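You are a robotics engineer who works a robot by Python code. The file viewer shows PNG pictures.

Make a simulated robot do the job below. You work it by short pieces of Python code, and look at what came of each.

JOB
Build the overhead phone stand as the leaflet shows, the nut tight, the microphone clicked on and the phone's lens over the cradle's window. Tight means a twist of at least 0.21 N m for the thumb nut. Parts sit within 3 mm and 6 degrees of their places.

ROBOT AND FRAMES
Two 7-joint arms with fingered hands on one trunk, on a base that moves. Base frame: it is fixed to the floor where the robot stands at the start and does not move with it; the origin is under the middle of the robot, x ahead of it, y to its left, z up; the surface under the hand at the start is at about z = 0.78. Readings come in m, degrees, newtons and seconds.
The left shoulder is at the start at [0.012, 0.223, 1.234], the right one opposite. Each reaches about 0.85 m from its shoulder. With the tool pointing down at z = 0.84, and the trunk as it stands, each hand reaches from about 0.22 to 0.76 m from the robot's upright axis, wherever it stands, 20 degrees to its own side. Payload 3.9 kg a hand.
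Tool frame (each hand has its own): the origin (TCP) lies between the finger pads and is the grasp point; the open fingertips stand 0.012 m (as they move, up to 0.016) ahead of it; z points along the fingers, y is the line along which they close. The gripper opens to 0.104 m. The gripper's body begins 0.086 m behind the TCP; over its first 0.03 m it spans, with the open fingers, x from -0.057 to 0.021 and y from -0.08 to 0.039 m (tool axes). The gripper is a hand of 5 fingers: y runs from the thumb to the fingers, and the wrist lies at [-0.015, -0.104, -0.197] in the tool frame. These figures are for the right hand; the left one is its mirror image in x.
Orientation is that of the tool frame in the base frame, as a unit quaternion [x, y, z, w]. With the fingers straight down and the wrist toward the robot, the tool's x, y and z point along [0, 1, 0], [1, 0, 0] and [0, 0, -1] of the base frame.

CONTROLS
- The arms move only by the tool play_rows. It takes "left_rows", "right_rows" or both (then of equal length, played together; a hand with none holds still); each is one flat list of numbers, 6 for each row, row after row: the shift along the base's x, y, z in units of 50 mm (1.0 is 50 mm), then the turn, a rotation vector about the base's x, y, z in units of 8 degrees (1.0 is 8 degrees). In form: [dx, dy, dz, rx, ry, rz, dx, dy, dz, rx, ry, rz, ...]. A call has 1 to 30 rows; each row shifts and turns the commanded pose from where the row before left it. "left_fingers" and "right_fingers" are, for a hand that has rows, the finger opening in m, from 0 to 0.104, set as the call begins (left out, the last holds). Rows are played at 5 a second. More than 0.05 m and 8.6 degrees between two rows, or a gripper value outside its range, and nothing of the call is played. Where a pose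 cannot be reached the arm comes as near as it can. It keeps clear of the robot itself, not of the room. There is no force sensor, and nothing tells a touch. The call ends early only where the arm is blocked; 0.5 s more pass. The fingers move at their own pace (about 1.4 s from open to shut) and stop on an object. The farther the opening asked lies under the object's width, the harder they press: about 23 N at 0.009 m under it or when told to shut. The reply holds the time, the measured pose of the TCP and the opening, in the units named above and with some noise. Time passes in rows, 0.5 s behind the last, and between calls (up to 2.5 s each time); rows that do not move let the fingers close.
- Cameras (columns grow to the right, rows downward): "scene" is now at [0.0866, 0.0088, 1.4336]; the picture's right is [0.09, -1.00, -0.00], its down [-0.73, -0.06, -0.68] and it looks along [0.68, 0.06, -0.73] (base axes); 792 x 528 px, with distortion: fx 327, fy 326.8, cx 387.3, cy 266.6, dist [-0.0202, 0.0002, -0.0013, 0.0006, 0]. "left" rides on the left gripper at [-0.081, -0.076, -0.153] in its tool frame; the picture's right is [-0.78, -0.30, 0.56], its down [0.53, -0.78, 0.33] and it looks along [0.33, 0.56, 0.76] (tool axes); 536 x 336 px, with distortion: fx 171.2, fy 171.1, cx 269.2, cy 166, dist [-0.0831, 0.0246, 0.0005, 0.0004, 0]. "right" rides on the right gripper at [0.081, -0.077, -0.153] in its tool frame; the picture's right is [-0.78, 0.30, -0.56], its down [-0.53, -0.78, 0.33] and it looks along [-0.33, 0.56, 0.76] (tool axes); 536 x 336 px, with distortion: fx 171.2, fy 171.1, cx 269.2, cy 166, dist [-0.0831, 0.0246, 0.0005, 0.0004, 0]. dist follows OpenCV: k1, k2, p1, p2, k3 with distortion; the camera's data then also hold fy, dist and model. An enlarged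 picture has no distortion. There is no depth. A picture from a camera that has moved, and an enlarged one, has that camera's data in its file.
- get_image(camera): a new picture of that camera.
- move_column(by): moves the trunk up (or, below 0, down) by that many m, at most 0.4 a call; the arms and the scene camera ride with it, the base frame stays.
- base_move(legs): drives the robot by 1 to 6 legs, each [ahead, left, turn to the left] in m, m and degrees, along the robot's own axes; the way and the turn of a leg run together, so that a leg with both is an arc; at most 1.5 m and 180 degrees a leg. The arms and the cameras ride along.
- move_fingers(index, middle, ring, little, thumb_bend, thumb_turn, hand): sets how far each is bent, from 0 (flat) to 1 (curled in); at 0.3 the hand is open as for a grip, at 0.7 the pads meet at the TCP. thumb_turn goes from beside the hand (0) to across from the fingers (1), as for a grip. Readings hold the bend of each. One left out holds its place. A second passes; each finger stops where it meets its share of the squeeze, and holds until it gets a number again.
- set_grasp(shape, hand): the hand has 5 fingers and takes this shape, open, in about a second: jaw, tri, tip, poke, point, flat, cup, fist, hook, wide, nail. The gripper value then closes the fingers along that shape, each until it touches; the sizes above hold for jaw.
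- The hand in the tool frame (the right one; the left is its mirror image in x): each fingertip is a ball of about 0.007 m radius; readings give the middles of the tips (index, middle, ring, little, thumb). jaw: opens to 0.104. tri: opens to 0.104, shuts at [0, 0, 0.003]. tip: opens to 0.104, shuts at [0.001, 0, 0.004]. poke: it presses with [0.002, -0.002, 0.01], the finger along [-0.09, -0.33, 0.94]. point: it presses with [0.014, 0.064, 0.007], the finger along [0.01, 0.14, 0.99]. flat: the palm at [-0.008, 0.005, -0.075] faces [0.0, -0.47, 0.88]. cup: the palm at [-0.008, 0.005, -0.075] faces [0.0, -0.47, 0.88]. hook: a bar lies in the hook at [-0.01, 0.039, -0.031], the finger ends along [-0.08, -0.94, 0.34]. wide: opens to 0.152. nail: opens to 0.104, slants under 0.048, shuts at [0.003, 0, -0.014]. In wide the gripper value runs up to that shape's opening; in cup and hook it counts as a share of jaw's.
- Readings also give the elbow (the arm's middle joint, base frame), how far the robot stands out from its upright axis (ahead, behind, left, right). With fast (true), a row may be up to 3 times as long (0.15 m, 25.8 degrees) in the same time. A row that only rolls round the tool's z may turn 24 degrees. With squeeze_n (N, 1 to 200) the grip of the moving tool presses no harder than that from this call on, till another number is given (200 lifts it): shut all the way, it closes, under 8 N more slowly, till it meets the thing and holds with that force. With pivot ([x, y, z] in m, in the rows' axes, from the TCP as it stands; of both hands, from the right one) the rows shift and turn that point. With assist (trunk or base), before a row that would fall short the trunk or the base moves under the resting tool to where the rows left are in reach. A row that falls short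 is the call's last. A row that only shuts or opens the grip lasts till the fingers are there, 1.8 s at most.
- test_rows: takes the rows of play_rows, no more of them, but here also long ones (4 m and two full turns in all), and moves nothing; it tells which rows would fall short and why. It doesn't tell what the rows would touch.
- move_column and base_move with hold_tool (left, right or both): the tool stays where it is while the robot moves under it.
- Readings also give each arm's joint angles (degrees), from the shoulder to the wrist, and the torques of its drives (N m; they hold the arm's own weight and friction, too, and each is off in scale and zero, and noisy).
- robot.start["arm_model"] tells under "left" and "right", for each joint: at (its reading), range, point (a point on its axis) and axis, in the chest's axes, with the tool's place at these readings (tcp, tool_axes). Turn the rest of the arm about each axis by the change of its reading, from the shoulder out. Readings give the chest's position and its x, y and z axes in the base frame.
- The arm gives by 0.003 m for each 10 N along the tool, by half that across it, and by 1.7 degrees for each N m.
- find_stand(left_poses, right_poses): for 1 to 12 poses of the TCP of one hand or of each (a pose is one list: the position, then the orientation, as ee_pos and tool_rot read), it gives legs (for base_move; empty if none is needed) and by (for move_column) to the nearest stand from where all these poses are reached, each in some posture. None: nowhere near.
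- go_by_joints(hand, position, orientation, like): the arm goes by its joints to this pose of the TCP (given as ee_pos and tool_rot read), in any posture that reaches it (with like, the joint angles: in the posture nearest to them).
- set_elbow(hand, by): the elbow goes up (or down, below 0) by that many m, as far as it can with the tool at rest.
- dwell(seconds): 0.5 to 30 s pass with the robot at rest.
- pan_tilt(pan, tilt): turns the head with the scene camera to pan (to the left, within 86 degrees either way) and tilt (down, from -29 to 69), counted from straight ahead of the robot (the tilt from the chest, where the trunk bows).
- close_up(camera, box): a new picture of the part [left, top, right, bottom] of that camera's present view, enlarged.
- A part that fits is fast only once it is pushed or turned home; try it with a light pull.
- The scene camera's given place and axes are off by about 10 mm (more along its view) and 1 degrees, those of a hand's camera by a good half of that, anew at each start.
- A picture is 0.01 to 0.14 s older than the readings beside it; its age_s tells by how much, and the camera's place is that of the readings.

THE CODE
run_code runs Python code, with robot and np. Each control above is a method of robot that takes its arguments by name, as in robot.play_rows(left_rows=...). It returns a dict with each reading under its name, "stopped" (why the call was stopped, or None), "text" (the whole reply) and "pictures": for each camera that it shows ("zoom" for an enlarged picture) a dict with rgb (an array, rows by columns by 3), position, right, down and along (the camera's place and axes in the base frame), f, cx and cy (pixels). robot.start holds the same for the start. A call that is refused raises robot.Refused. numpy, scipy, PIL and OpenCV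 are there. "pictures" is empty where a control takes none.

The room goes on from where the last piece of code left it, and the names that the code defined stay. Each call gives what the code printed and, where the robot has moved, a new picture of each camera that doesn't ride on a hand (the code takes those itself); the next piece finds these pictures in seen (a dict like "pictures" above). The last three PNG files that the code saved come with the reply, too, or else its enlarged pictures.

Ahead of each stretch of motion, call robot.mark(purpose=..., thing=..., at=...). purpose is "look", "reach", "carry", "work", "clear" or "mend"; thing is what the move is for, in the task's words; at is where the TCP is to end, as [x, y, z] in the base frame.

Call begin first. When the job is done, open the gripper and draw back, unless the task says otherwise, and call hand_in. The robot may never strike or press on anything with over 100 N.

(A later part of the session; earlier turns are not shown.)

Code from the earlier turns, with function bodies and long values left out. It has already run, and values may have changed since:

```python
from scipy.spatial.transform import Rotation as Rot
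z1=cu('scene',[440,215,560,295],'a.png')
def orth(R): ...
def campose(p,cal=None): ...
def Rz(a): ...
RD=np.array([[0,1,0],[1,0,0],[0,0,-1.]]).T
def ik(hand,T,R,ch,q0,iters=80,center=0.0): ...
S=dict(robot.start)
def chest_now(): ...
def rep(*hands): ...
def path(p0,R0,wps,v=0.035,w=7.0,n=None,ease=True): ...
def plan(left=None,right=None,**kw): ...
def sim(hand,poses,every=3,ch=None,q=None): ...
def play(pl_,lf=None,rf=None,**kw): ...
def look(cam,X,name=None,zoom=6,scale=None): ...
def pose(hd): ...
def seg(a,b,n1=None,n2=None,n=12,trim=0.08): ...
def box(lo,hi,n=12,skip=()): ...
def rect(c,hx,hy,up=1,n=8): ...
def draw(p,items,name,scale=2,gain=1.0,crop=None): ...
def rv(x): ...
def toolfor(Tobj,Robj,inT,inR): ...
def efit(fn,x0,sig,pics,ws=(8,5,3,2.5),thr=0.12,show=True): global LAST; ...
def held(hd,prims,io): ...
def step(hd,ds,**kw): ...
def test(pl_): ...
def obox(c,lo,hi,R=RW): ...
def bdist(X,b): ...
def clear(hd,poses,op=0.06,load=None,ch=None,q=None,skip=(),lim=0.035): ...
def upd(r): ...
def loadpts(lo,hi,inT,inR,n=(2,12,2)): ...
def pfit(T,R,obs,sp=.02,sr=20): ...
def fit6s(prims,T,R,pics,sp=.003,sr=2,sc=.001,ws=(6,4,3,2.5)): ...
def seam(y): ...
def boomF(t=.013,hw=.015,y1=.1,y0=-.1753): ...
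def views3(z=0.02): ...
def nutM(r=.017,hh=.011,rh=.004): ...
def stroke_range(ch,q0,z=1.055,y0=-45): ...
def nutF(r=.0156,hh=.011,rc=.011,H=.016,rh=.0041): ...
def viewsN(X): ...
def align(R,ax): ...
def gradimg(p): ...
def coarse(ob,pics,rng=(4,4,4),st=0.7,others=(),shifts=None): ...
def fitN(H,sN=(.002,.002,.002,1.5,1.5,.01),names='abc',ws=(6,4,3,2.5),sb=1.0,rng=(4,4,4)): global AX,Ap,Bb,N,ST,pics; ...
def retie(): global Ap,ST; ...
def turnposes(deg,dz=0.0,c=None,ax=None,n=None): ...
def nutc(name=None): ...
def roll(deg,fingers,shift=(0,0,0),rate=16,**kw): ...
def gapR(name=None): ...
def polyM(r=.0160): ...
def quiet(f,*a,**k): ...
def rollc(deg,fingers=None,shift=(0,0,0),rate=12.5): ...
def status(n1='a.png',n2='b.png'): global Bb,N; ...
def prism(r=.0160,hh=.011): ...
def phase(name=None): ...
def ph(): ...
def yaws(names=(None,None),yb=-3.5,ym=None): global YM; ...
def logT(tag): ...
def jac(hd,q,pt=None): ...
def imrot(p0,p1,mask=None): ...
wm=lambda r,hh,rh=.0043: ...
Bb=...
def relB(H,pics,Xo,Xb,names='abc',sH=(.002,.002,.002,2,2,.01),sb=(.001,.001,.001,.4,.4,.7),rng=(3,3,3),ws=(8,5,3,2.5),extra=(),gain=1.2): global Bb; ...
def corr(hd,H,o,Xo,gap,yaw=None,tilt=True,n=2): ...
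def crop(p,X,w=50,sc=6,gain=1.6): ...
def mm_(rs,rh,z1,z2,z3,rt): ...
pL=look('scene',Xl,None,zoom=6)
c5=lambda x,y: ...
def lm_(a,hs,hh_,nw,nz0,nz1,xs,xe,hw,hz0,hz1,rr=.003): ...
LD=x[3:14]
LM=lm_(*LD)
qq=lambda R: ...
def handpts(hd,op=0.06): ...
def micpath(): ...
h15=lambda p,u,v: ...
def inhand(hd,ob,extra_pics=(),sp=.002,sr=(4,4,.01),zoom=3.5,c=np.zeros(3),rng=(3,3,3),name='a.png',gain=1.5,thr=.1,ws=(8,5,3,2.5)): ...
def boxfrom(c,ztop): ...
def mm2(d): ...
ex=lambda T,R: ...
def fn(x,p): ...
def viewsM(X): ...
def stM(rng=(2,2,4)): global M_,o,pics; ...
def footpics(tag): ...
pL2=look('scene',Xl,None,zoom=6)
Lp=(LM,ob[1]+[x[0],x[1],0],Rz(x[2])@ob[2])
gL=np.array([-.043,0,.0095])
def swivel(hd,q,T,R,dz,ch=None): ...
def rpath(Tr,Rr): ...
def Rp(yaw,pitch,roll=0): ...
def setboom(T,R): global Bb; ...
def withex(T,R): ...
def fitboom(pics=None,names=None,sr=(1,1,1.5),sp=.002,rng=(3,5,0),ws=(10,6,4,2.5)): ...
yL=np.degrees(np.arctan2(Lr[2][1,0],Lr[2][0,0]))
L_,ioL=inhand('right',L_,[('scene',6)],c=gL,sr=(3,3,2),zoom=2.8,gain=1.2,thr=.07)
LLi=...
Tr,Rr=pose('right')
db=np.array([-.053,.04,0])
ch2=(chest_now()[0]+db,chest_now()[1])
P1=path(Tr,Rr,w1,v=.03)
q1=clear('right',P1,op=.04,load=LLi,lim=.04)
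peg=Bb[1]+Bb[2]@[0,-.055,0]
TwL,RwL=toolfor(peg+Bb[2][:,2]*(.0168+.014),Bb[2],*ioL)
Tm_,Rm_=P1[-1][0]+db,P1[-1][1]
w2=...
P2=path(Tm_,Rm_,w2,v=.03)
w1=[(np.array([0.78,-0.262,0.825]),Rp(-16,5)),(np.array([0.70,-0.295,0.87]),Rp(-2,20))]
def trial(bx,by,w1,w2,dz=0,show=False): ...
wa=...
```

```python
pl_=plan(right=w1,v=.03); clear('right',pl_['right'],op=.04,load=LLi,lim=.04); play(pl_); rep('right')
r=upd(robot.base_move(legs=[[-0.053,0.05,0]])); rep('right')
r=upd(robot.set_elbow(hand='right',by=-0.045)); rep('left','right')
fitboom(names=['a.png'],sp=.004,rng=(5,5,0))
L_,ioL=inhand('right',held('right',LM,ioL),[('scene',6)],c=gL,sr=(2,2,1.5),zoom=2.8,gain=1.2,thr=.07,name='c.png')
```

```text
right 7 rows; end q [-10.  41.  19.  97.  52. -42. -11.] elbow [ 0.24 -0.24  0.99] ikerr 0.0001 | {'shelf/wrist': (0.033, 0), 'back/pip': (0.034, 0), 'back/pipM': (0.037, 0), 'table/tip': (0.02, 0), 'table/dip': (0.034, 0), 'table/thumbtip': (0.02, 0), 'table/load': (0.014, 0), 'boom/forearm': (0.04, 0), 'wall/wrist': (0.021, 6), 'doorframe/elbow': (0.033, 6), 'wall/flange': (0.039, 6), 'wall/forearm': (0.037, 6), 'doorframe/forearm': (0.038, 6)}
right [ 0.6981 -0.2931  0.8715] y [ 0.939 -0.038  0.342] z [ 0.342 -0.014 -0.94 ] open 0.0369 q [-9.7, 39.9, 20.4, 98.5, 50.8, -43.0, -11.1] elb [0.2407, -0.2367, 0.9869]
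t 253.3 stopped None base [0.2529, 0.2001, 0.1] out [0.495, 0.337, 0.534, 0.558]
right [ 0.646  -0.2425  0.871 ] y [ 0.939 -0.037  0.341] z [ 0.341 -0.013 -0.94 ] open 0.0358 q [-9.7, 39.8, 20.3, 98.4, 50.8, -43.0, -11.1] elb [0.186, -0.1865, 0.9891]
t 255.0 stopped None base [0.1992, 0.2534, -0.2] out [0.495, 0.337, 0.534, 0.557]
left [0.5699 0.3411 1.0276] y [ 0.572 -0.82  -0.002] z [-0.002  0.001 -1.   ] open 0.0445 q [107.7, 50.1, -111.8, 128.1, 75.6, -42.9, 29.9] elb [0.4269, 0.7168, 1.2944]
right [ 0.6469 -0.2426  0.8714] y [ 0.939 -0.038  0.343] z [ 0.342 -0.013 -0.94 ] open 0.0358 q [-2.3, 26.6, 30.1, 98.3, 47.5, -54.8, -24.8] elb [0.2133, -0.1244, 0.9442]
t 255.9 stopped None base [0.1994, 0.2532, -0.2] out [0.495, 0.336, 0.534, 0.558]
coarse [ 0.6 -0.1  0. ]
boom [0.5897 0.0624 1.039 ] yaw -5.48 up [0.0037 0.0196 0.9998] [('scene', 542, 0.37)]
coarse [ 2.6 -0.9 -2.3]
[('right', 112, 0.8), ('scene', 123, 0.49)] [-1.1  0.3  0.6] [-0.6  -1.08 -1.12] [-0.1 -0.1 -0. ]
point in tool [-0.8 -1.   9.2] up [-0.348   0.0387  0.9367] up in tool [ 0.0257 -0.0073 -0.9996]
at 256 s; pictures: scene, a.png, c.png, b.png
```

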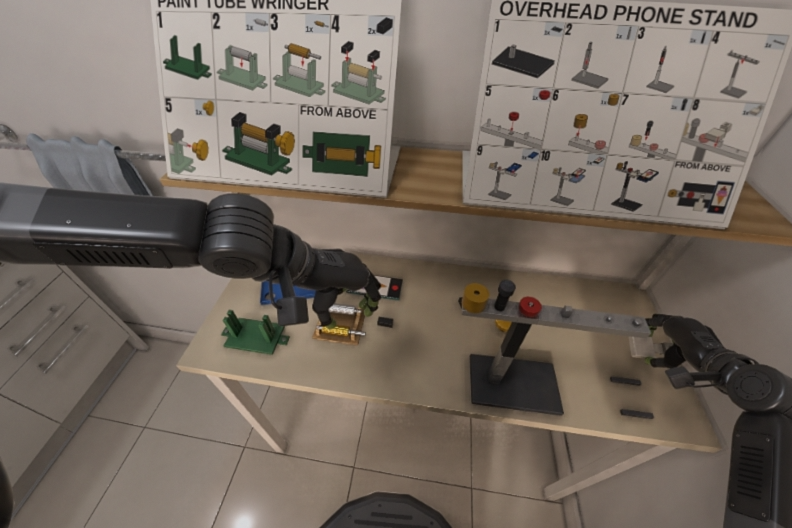

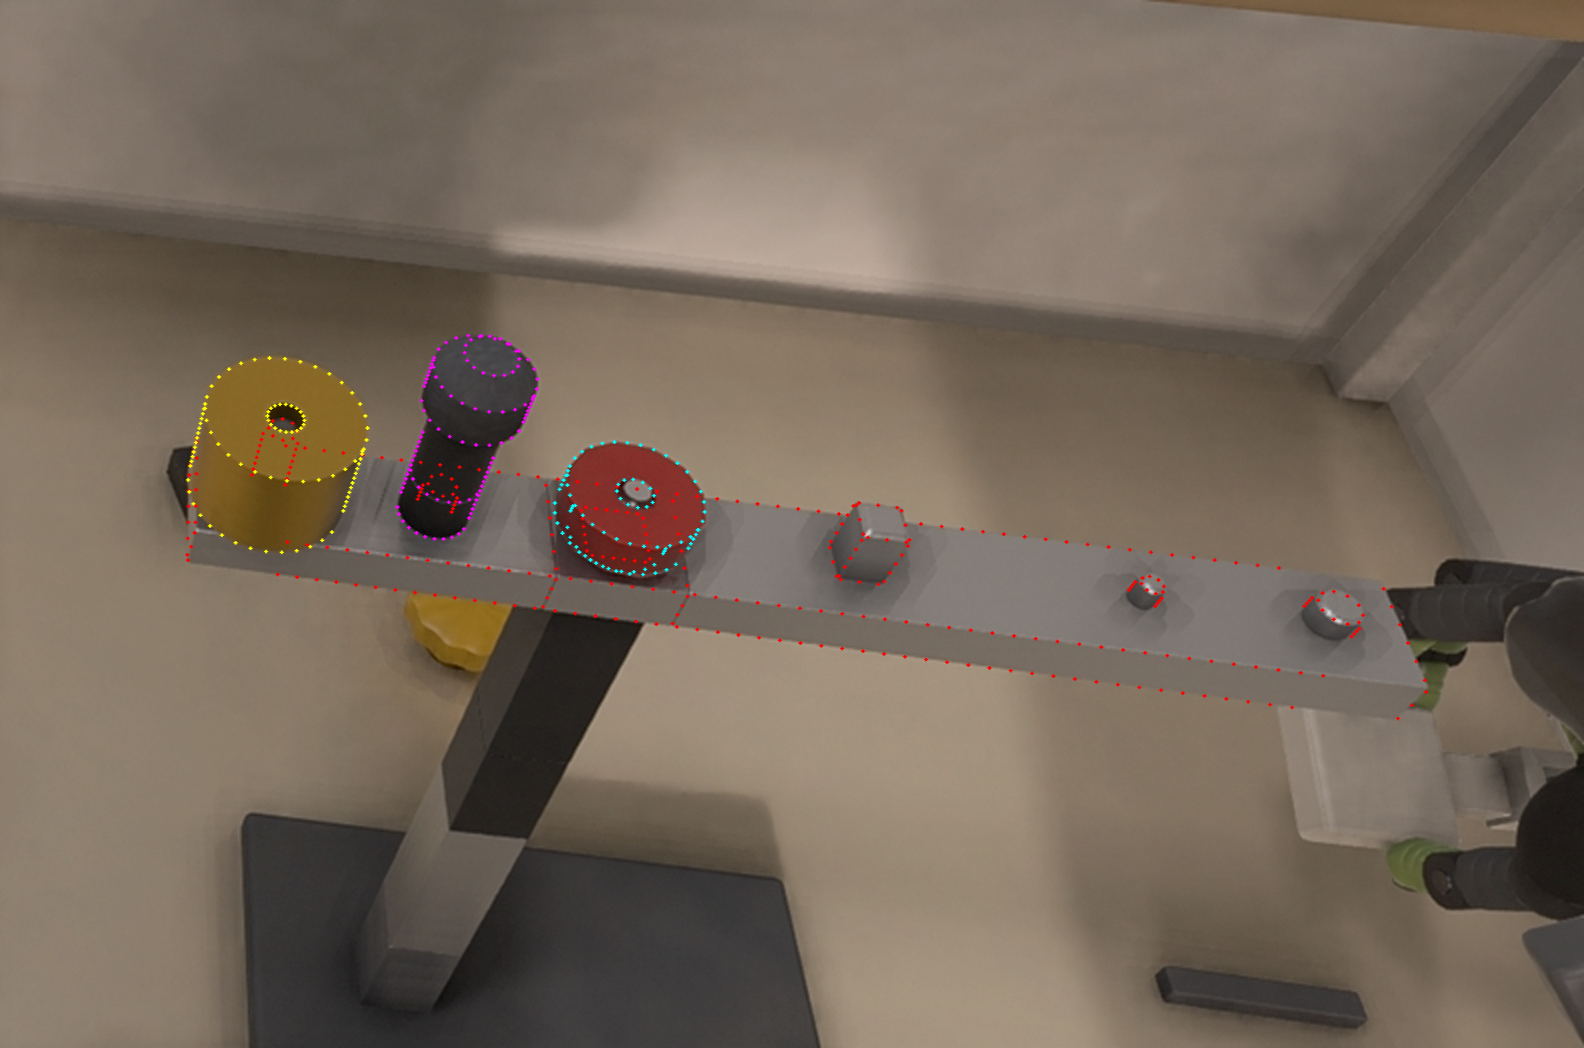

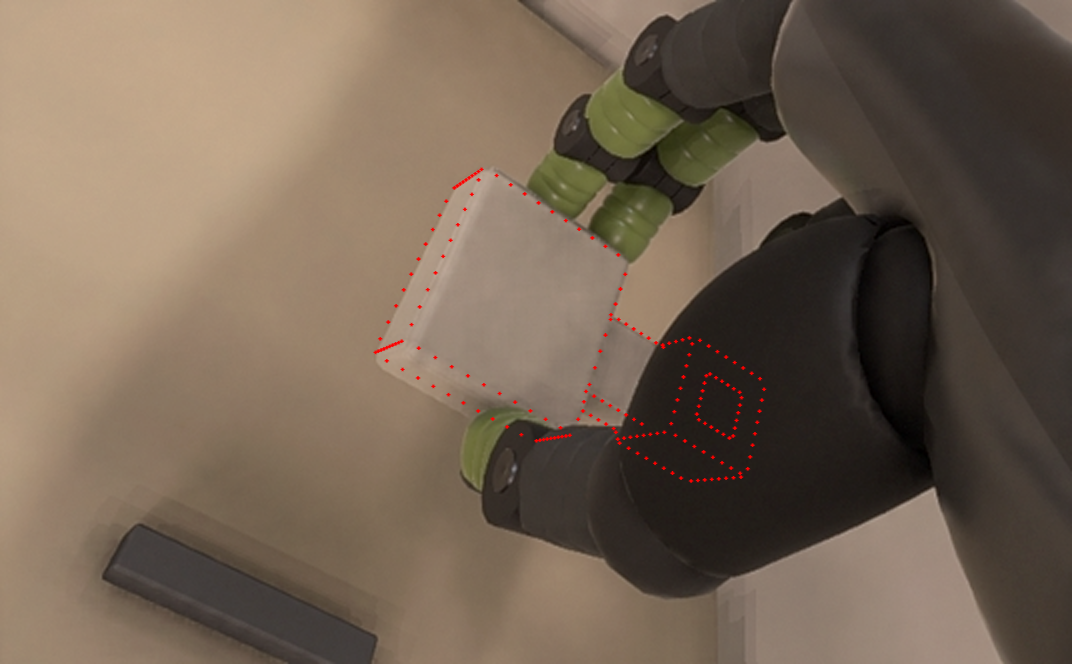

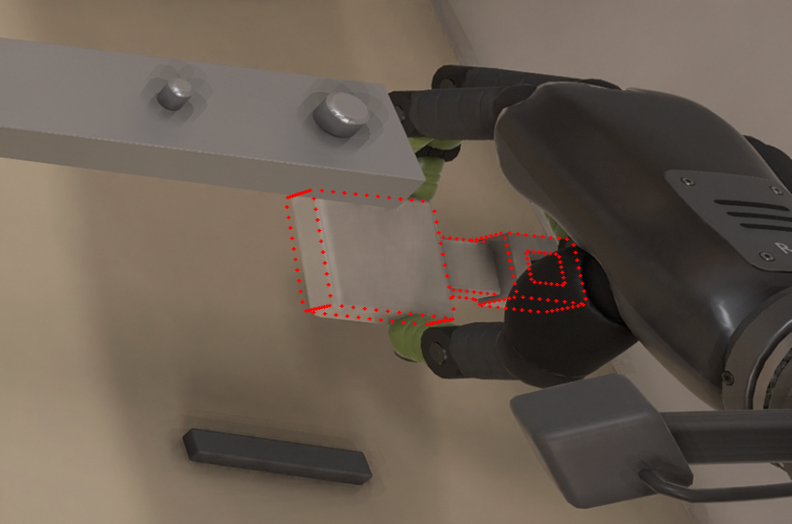

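```python
iR=orth(np.array([[0,-1.,0],[0,0,0],[0,0,0]])+0) if False else None
iR=(Rz(yL+90)@RD).T@Rz(yL); ioL=(np.array([-.0003,-.0018,.0058])-iR@gL,iR)
peg=Bb[1]+Bb[2]@[0,-.055,0]; TwL,RwL=toolfor(peg+Bb[2][:,2]*(.0168+.014),Bb[2],*ioL); print(TwL)
wa=[(np.array([0.60,-0.235,1.0]),Rp(-8,28)),(np.array([0.585,-0.185,1.105]),Rp(-8,28)),(np.array([0.56,-0.05,1.125]),Rp(15,16)),(np.array([0.545,0.0,1.118]),Rp(55,5)),(TwL,RwL)]
Tr,Rr=pose('right'); Tl,Rl=pose('left'); P2=path(Tr,Rr,wa,v=.03); clear('right',P2,op=.04,load=LLi,lim=.045); test({'right':P2})
k=15; PA=P2[:k]; PL_=path(Tl,Rl,[(np.array([0.605,0.275,1.015]),Rp(-66,16))],n=k); clear('left',PL_,op=.045,lim=.05); sim('right',P2,4); print(PA[-1][0])
play({'left':PL_,'right':PA}); rep('left','right')
```

```text
[0.5417 0.0145 1.0862]
right 25 rows; end q [  40.   45.   -8.  118.   97. -109.  -31.] elbow [ 0.37 -0.2   1.07] ikerr 0.0001 | {'boom/cam': (0.037, 0), 'sq/load': (0.015, 24), 'stud/tip': (0.024, 24), 'stud/load': (0.026, 24), 'sq/tip': (0.037, 24), 'stud/dip': (0.035, 24), 'boom/load': (0.03, 24), 'boom/tip': (0.038, 24), 'micon/pip': (0.039, 24), 'micon/pipM': (0.041, 24), 'boom/thumbtip': (0.044, 24), 'sq/thumbtip': (0.043, 24)}
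in reach
left 15 rows; end q [  98.   45. -111.  119.   72.  -22.   18.] elbow [0.45 0.69 1.26] ikerr 0.0001 | {}
0 [ 0.64  -0.242  0.886] [ -3.  26.  31. 101.  47. -56. -23.] err 0.0 elbow [ 0.21 -0.13  0.94] wrist [ 0.47 -0.25  1.03]
4 [ 0.601 -0.235  0.997] [ -7.  26.  41. 121.  45. -65. -11.] err 0.0 elbow [ 0.19 -0.13  0.95] wrist [ 0.42 -0.23  1.12]
8 [ 0.585 -0.186  1.104] [  2.  36.  40. 135.  44. -84.   7.] err 0.0 elbow [ 0.23 -0.17  0.98] wrist [ 0.4  -0.18  1.23]
12 [ 0.563 -0.065  1.124] [ 15.  46.  24. 141.  60. -97.  18.] err 0.0 elbow [ 0.28 -0.21  1.03] wrist [ 0.41 -0.11  1.28]
16 [ 0.55  -0.017  1.123] [ 25.  50.  13. 134.  79. -98.   6.] err 0.0 elbow [ 0.31 -0.22  1.05] wrist [ 0.45 -0.11  1.3 ]
20 [0.544 0.006 1.113] [  36.   49.    1.  124.   93. -103.  -14.] err 0.0 elbow [ 0.35 -0.22  1.07] wrist [ 0.5 -0.1  1.3]
24 [0.542 0.014 1.086] [  40.   45.   -8.  118.   97. -109.  -31.] err 0.0001 elbow [ 0.37 -0.2   1.07] wrist [ 0.55 -0.09  1.29]
[ 0.5559 -0.035   1.1246]
left [0.6063 0.2727 1.016 ] y [ 0.395 -0.876  0.276] z [ 0.113 -0.252 -0.961] open 0.0445 q [97.2, 45.4, -109.4, 119.6, 70.4, -23.2, 20.2] elb [0.4513, 0.6975, 1.2534]
right [ 0.5553 -0.0345  1.1242] y [0.893 0.385 0.234] z [ 0.218  0.085 -0.972] open 0.0363 q [20.0, 49.2, 19.1, 139.3, 70.3, -97.8, 14.5] elb [0.2984, -0.2245, 1.0436]
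t 259.2 stopped None base [0.1994, 0.2532, -0.2] out [0.462, 0.336, 0.514, 0.556]
at 259 s; pictures: scene
```

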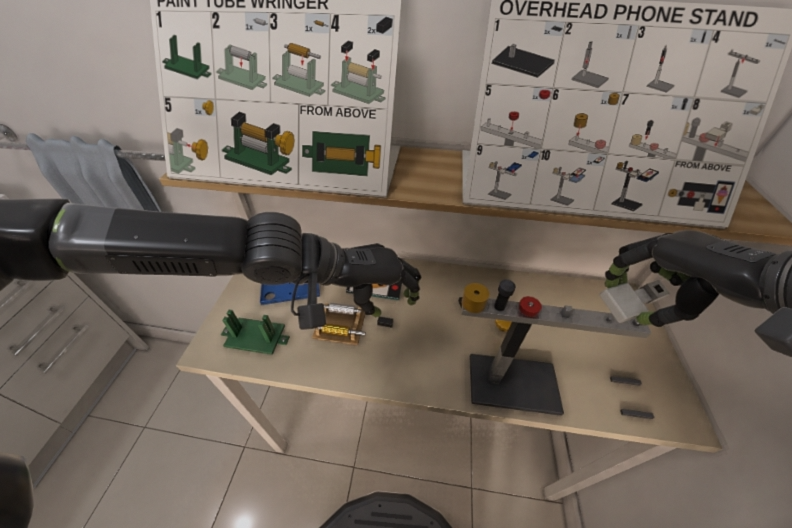

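```python
pl_=plan(right=[(np.array([0.545,0.004,1.114]),Rp(58,4)),(TwL,RwL)],v=.03); clear('right',pl_['right'],op=.04,load=LLi,lim=.03); play(pl_); rep('right')
X=peg+[-.015,0,.025]
pics=[look('scene',X,'a.png',zoom=6),look('left',X,'b.png',zoom=6),look('right',peg+[-.02,0,.02],'c.png',zoom=2.2)]
```

```text
right 11 rows; end q [  40.   46.   -8.  118.   97. -109.  -31.] elbow [ 0.37 -0.2   1.07] ikerr 0.0001 | {'sq/load': (0.015, 10), 'stud/tip': (0.024, 10), 'stud/load': (0.026, 10), 'boom/load': (0.03, 10)}
right [0.5427 0.0151 1.0876] y [ 0.093  0.996 -0.017] z [-0.002 -0.017 -1.   ] open 0.0366 q [42.5, 54.5, -16.2, 118.2, 102.0, -99.2, -32.4] elb [0.3547, -0.2356, 1.1039]
t 262.5 stopped None base [0.1994, 0.2532, -0.2] out [0.462, 0.335, 0.514, 0.568]
at 263 s; pictures: scene, a.png, b.png, c.png
```

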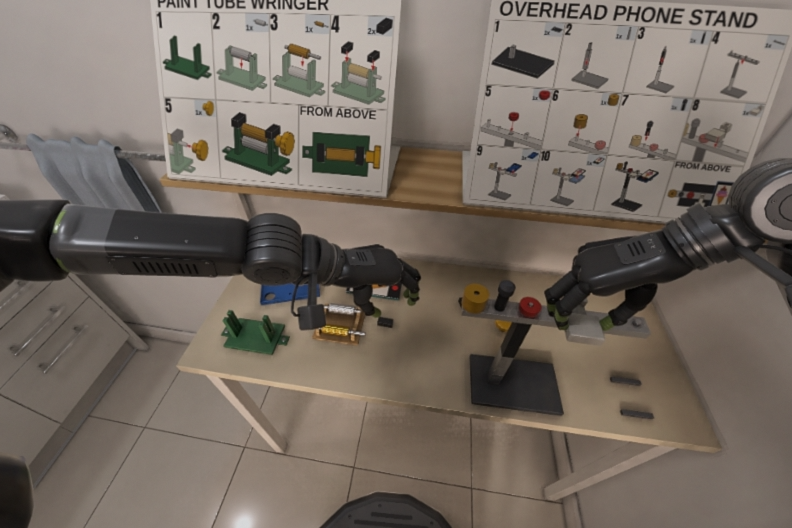

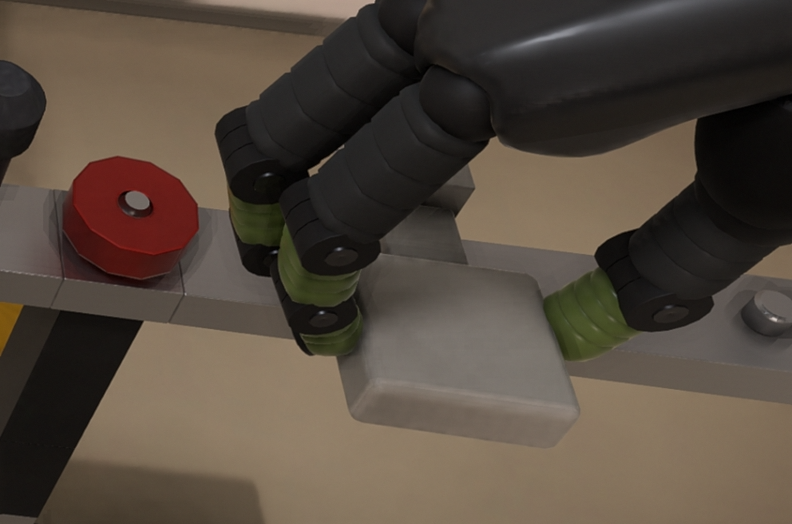

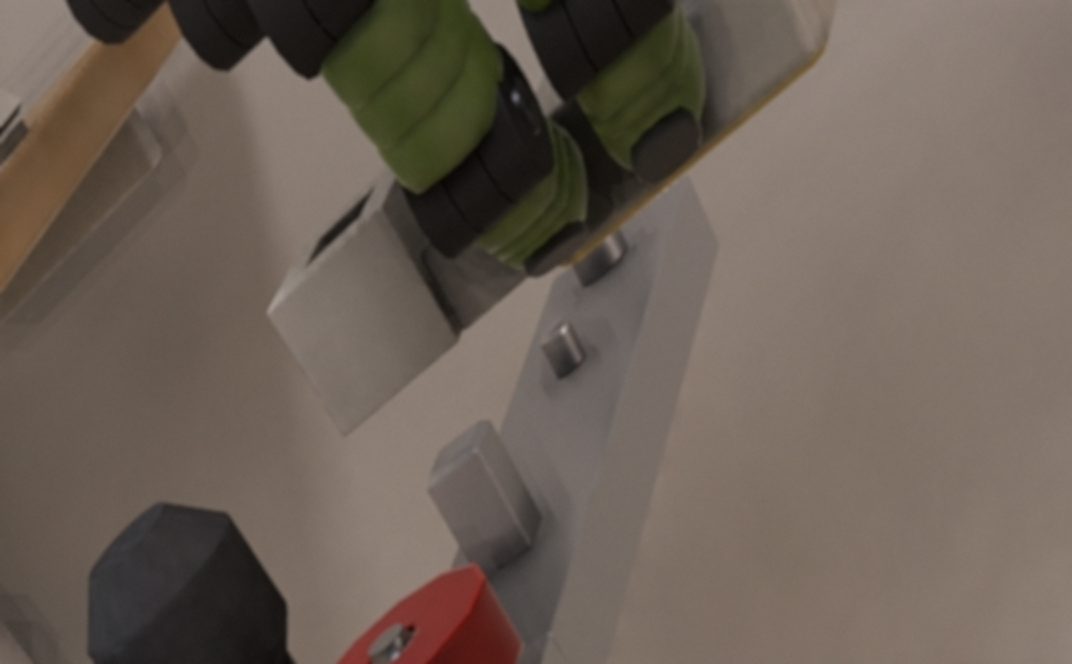

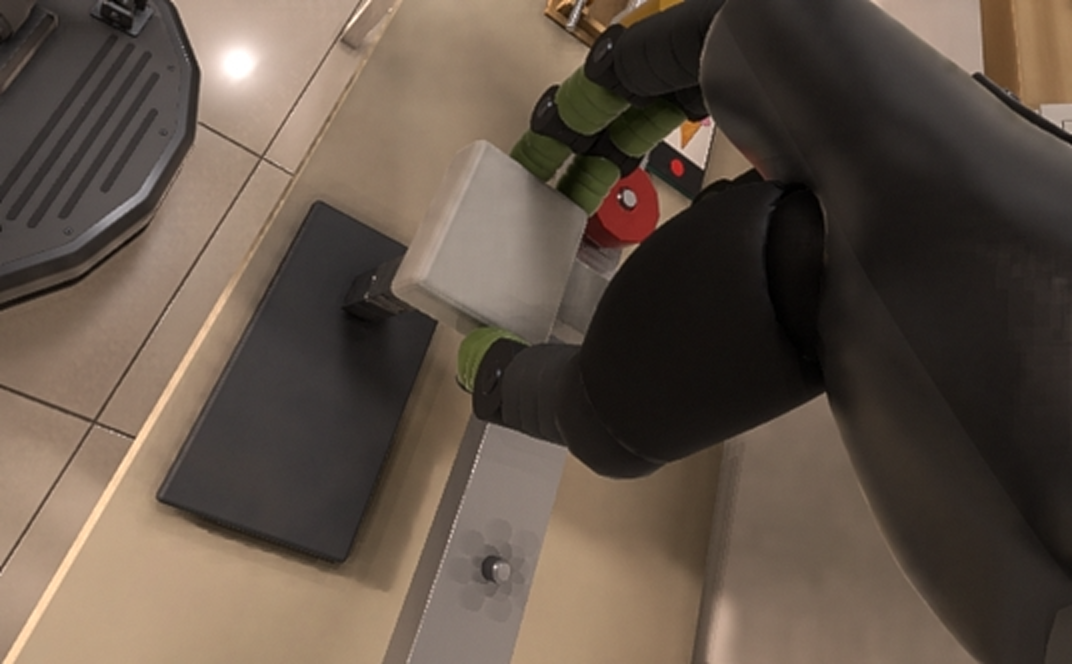

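```python
def rbox(lo,hi,r,o,n=12):
    lo=np.array(lo,float);hi=np.array(hi,float); out=[('solid',lo+r*.4,hi-r*.4)]; l,h_=lo+r,hi-r
    for k in range(3):
        i,j=[a for a in range(3) if a!=k]
        for si in(0,1):
            for sj in(0,1):
                a=np.zeros(3);a[i]=(l,h_)[si][i];a[j]=(l,h_)[sj][j];b=a.copy();a[k]=l[k];b[k]=h_[k]
                v=o-(a+b)/2; nn=np.cross(np.eye(3)[k],v); nn/=np.linalg.norm(nn)
                if nn[i]*(2*si-1)+nn[j]*(2*sj-1)<0: nn=-nn
                ok=nn[i]*(2*si-1)>=0 and nn[j]*(2*sj-1)>=0; v/=np.linalg.norm(v); s_=v if ok else -v
                out.append(seg(a+nn*r,b+nn*r,s_,s_,n if k<2 else 5,0.05))
    return out
def lm2(d,o):
    a,hs,hh_,nw,nz0,nz1,xs,xe,hw,hz0,hz1,rr=d
    return box([-a,-a,0],[a,a,hs],n=10)+rect([0,0,hs],hh_,hh_,1,6)+box([-xs,-nw,nz0],[-a,nw,nz1],n=8,skip=('x-','x+'))+rbox([-xe,-hw,hz0],[-xs,hw,hz1],rr,o)
def lampob(d,T,R,p): return (lm2(d,R.T@(campose(p)[0]-T)),T,R)
ps4=[pL,pL2,z1]; ids={id(p):i for i,p in enumerate(ps4)}
fn=lambda x,p:lampob(x[7:],Lp[1]+np.r_[x[1+2*ids[id(p)]:3+2*ids[id(p)]],0],Rz(x[0])@Lp[2],p)
x=efit(fn,np.r_[np.zeros(7),LD,.003],np.r_[1,[.001]*6,.0003,.0005,.0003,.0005,.001,.001,.001,.001,.001,.0003,.001,.0005],ps4,ws=(4,3,2),thr=.07); LD2=x[7:]; print(LD2*1000,x[:7])
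def relL(H,pics,names='abc',sH=(.002,.002,.002,2,2,2),sb=(.001,.001,.001,.3,.3,.5),ws=(10,7,5,3,2.5),mk=None,Xo=(0,0,0),Xb=(0,-.055,0),gain=1.3,thr=.07):
    mk=mk or (lambda T,R,p:lampob(LD2,T,R,p)); ids={id(p):i for i,p in enumerate(pics)}; n=len(pics); sh=[]
    for p in pics: sh.append(efit(lambda x,p:withex(Bb[1]+x,Bb[2])+[mk(H[1]+x,H[2],p)],np.zeros(3),[.0015]*3,[p],ws=(12,7,4),show=False,thr=thr))
    def fn(x,p):
        s_=x[12+3*ids[id(p)]:15+3*ids[id(p)]]+sh[ids[id(p)]]
        return [mk(H[1]+x[6:9]+s_,rv(x[9:12])@H[2],p)]+withex(Bb[1]+x[:3]+s_,rv(x[3:6])@Bb[2])
    x=efit(fn,np.zeros(12+3*n),np.r_[sb,sH,[.001]*3*n],pics,ws=ws,show=False,thr=thr); print(LAST,'shifts',(np.array(sh)*1000+x[12:].reshape(-1,3)*1000).round(1).tolist())
    for p,nm in zip(pics,names): draw(p,fn(x,p),nm+'.png',scale=2,gain=gain)
    setboom(Bb[1]+x[:3],rv(x[3:6])@Bb[2]); H=(H[0],H[1]+x[6:9],rv(x[9:12])@H[2]); o=(Bb[2].T@(H[1]+H[2]@np.array(Xo)-Bb[1])-np.array(Xb))*1000
    print('boom',Bb[1],np.degrees(Rot.from_matrix(Bb[2]).as_rotvec()).round(2),'| offset',o.round(2),'rot',np.degrees(Rot.from_matrix(Bb[2].T@H[2]).as_rotvec()).round(2)); return H,o
L_,o=relL(held('right',LM,ioL),pics)
```

```text
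fit [('scene', 181, 0.11), ('scene', 179, 0.12), ('scene', 163, 0.18)] sd [0.2087 0.0002 0.0001 0.0001 0.0001 0.0002 0.0001 0.     0.0002 0.0001 0.0001 0.0003 0.0002 0.0001 0.0001 0.0003 0.0002 0.0004 0.0004]
[10.9408 19.7434  5.2825  9.1627  0.788  11.2327 30.0299 70.0746 22.0013  0.0629 16.1449  3.2363] [ 0.1235  0.0003 -0.0001  0.0002 -0.0002  0.0008  0.0001]
[('scene', 333, 0.58), ('left', 327, 0.48), ('right', 456, 0.66)] shifts [[-0.9, 0.0, 0.6], [1.5, -1.2, 1.8], [0.3, -1.1, 1.2]]
boom [0.5901 0.0624 1.0387] [-1.14  0.19 -5.43] | offset [-1.67  0.39 32.19] rot [ 0.25  1.04 -0.56]
at 263 s; pictures: a.png, b.png, c.png
```

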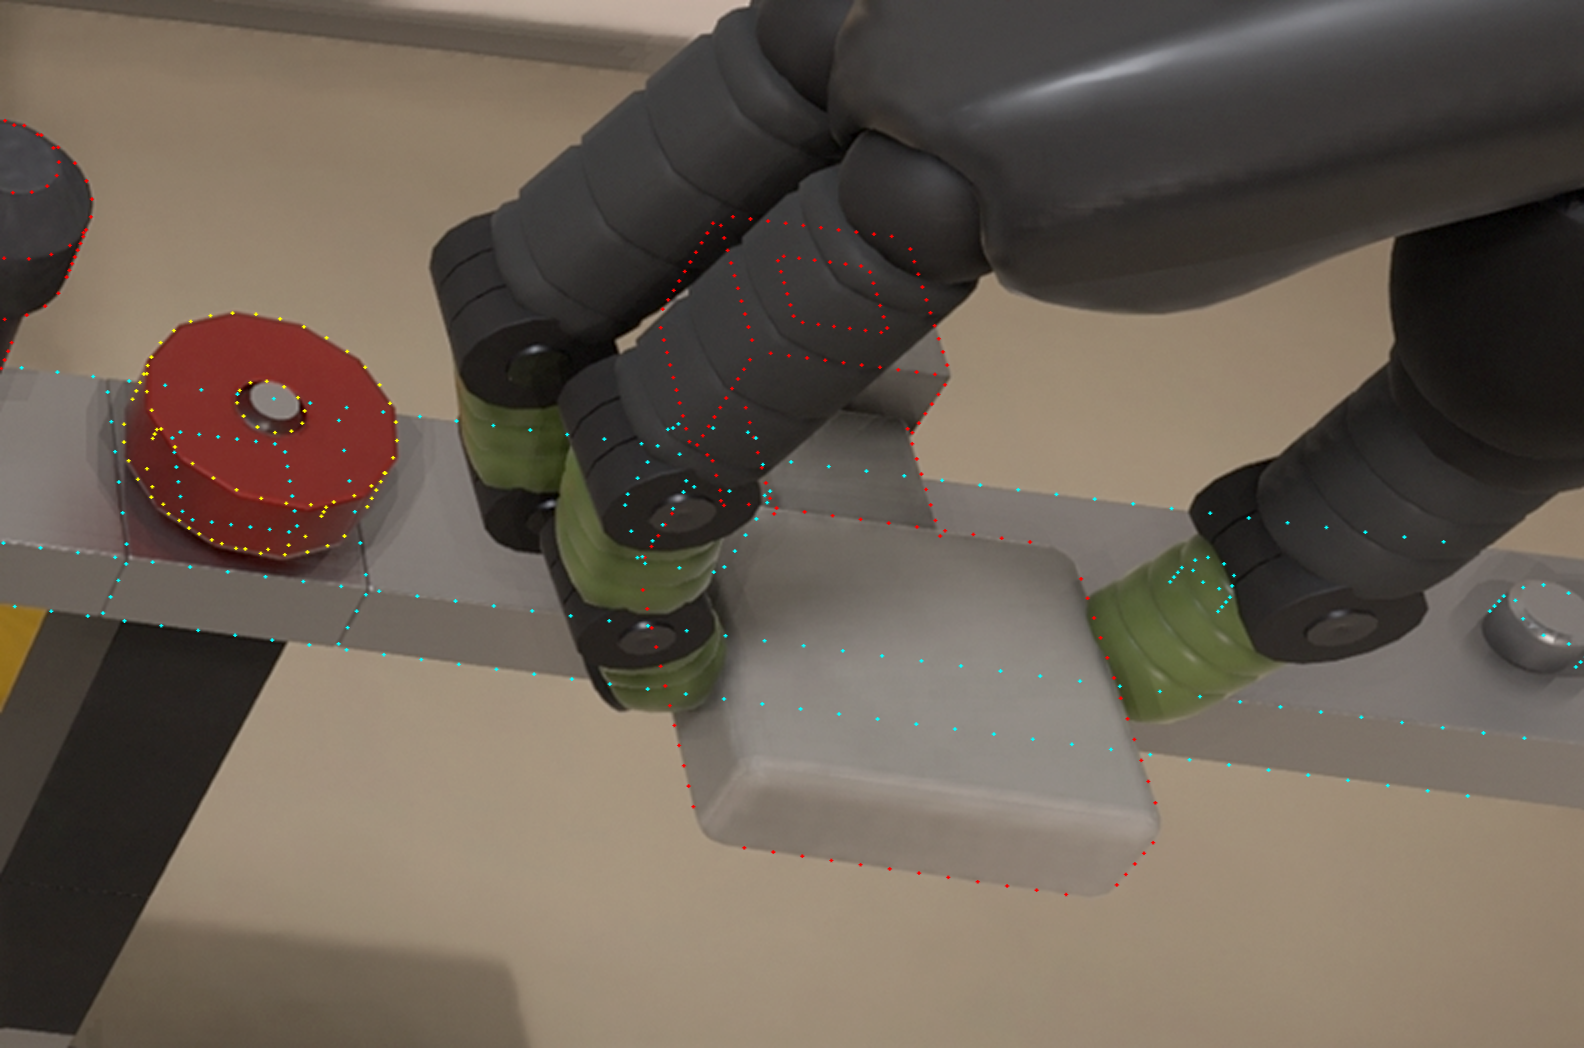

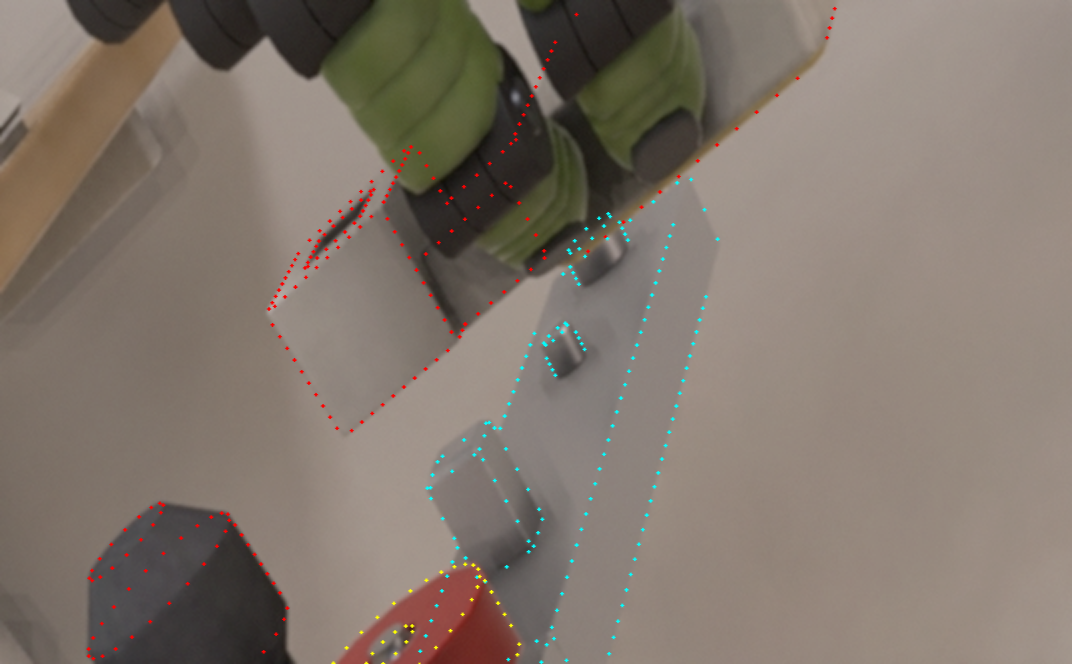

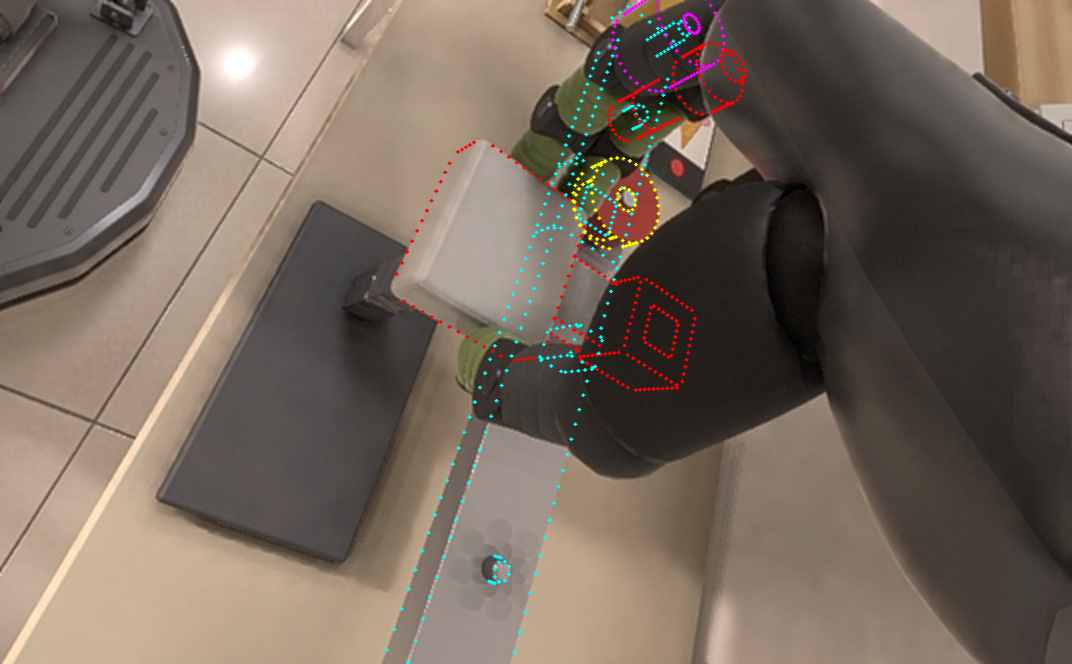

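```python
def viewsL(z): return [look('scene',peg+[-.015,0,z+.005],None,zoom=6),look('left',peg+[-.01,0,z],None,zoom=6),look('right',peg+[-.02,0,z],None,zoom=2.2)]
L_=corr('right',L_,o,[0,0,0],19.3,yaw=0); pics=viewsL(.02); L_,o=relL(L_,pics); rep('right')
```

```text
move [  1.25  -1.13 -13.63] [-0.34 -1.    0.58]
[('scene', 352, 0.51), ('left', 321, 0.38), ('right', 450, 0.72)] shifts [[-0.5, -0.3, 0.2], [1.7, -1.2, 1.8], [1.6, -1.1, -0.6]]
boom [0.59   0.0625 1.0387] [-1.15  0.19 -5.46] | offset [ 1.15 -0.04 19.35] rot [-0.3  -0.16  0.34]
right [0.5459 0.0136 1.0723] y [ 0.083  0.996 -0.023] z [ 0.013 -0.024 -1.   ] open 0.0361 q [40.1, 54.8, -16.2, 118.5, 100.4, -97.9, -34.9] elb [0.3489, -0.2354, 1.0974]
t 263.4 stopped None base [0.1994, 0.2532, -0.2] out [0.462, 0.335, 0.514, 0.569]
at 263 s; pictures: scene, a.png, b.png, c.png
```

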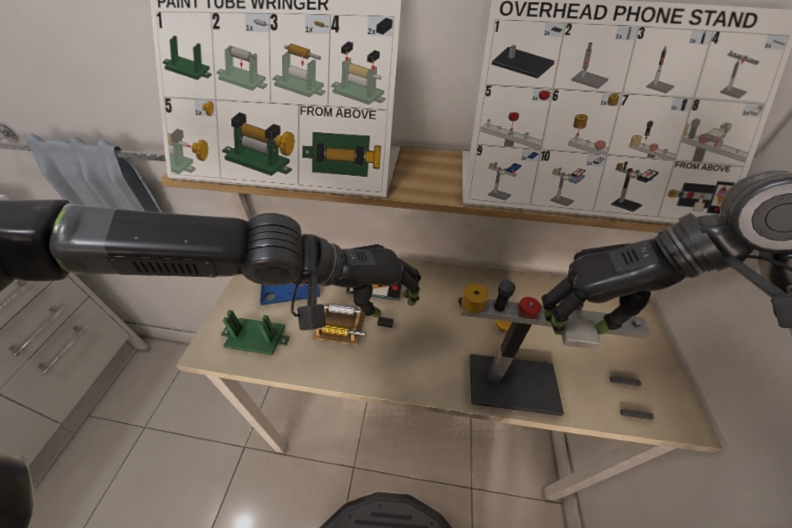

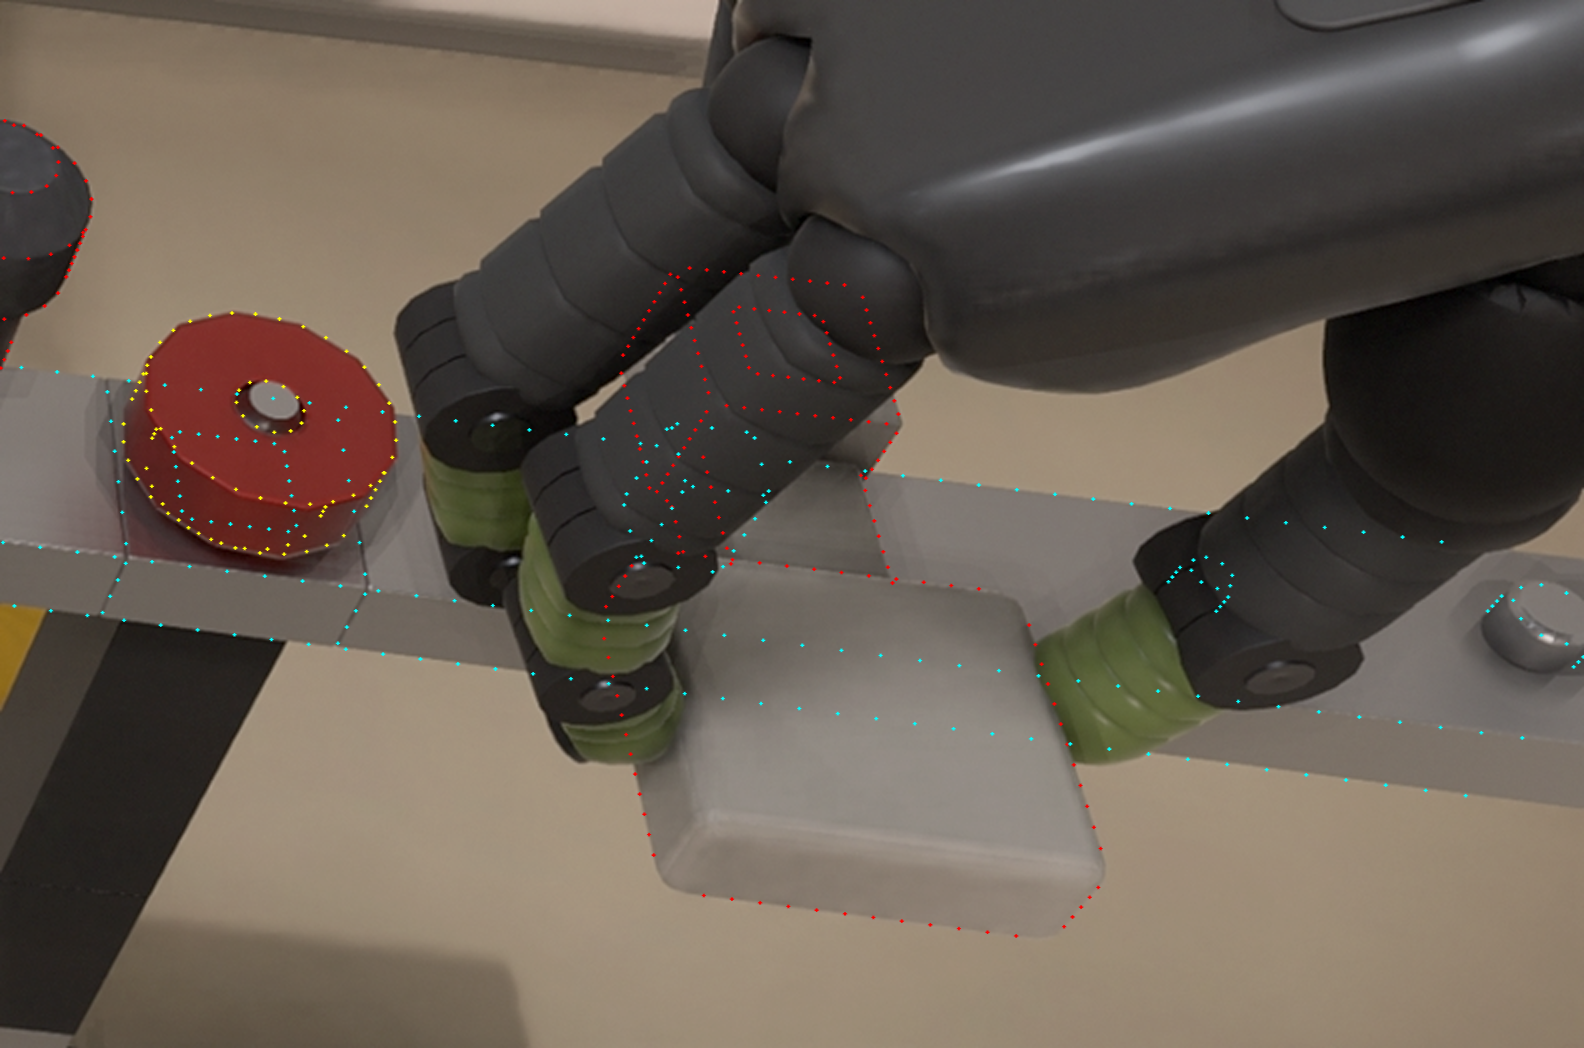

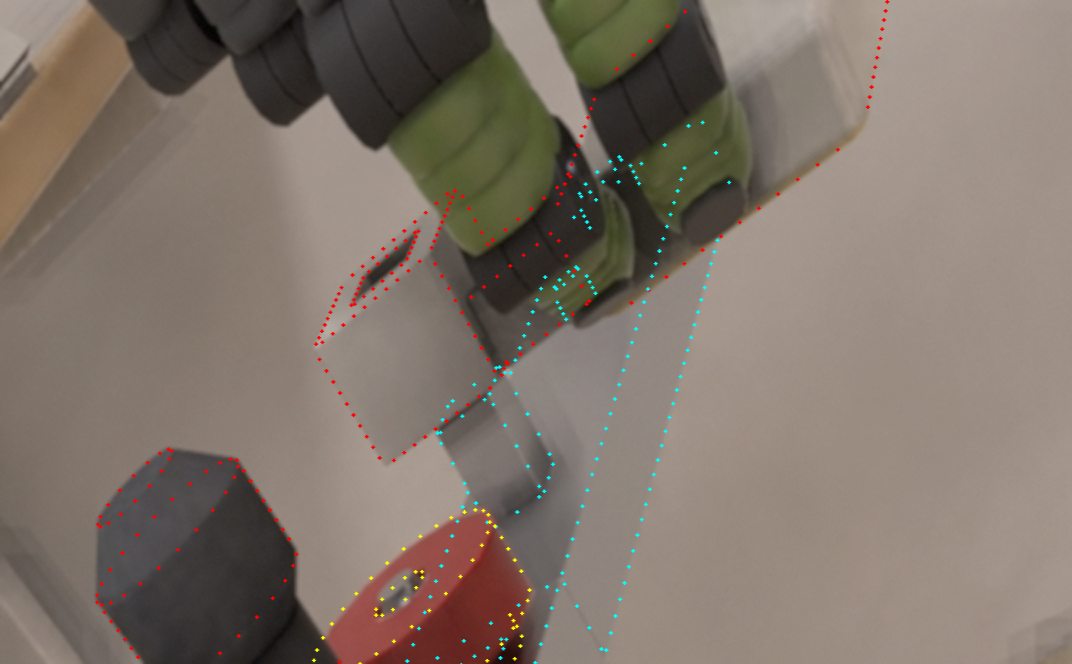

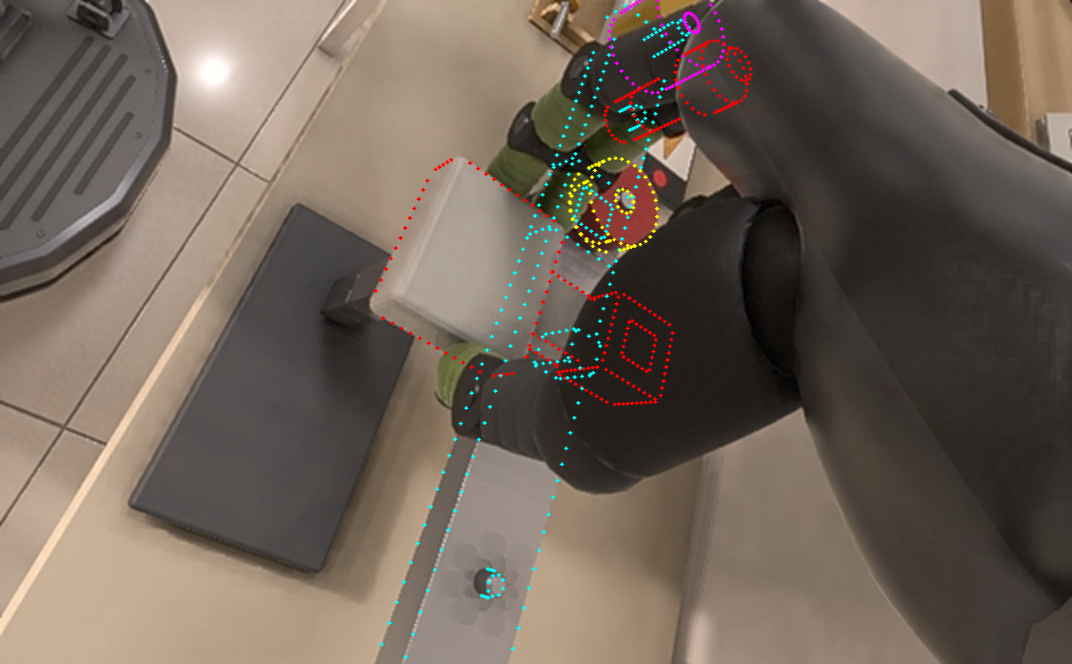

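```python
step('right',[(-1.1,0.1,-1),(0,0,-2.2),(0,0,-2.5)]); L_=(LM,L_[1]+[-.0011,0,-.0057],L_[2]); pics=viewsL(.017); L_,o=relL(L_,pics); print(S['right_joint torques'])
```

```text
[('scene', 349, 0.54), ('left', 330, 0.39), ('right', 420, 0.67)] shifts [[-0.8, -0.3, -0.7], [0.9, -0.9, 1.4], [-0.3, -0.9, 0.1]]
boom [0.59   0.0625 1.039 ] [-1.09  0.01 -5.37] | offset [-0.44  0.29 13.65] rot [-0.59 -0.56  0.29]
[8.57, 7.84, 5.25, 3.84, 0.47, 0.17, -0.22]
at 264 s; pictures: scene, a.png, b.png, c.png
```

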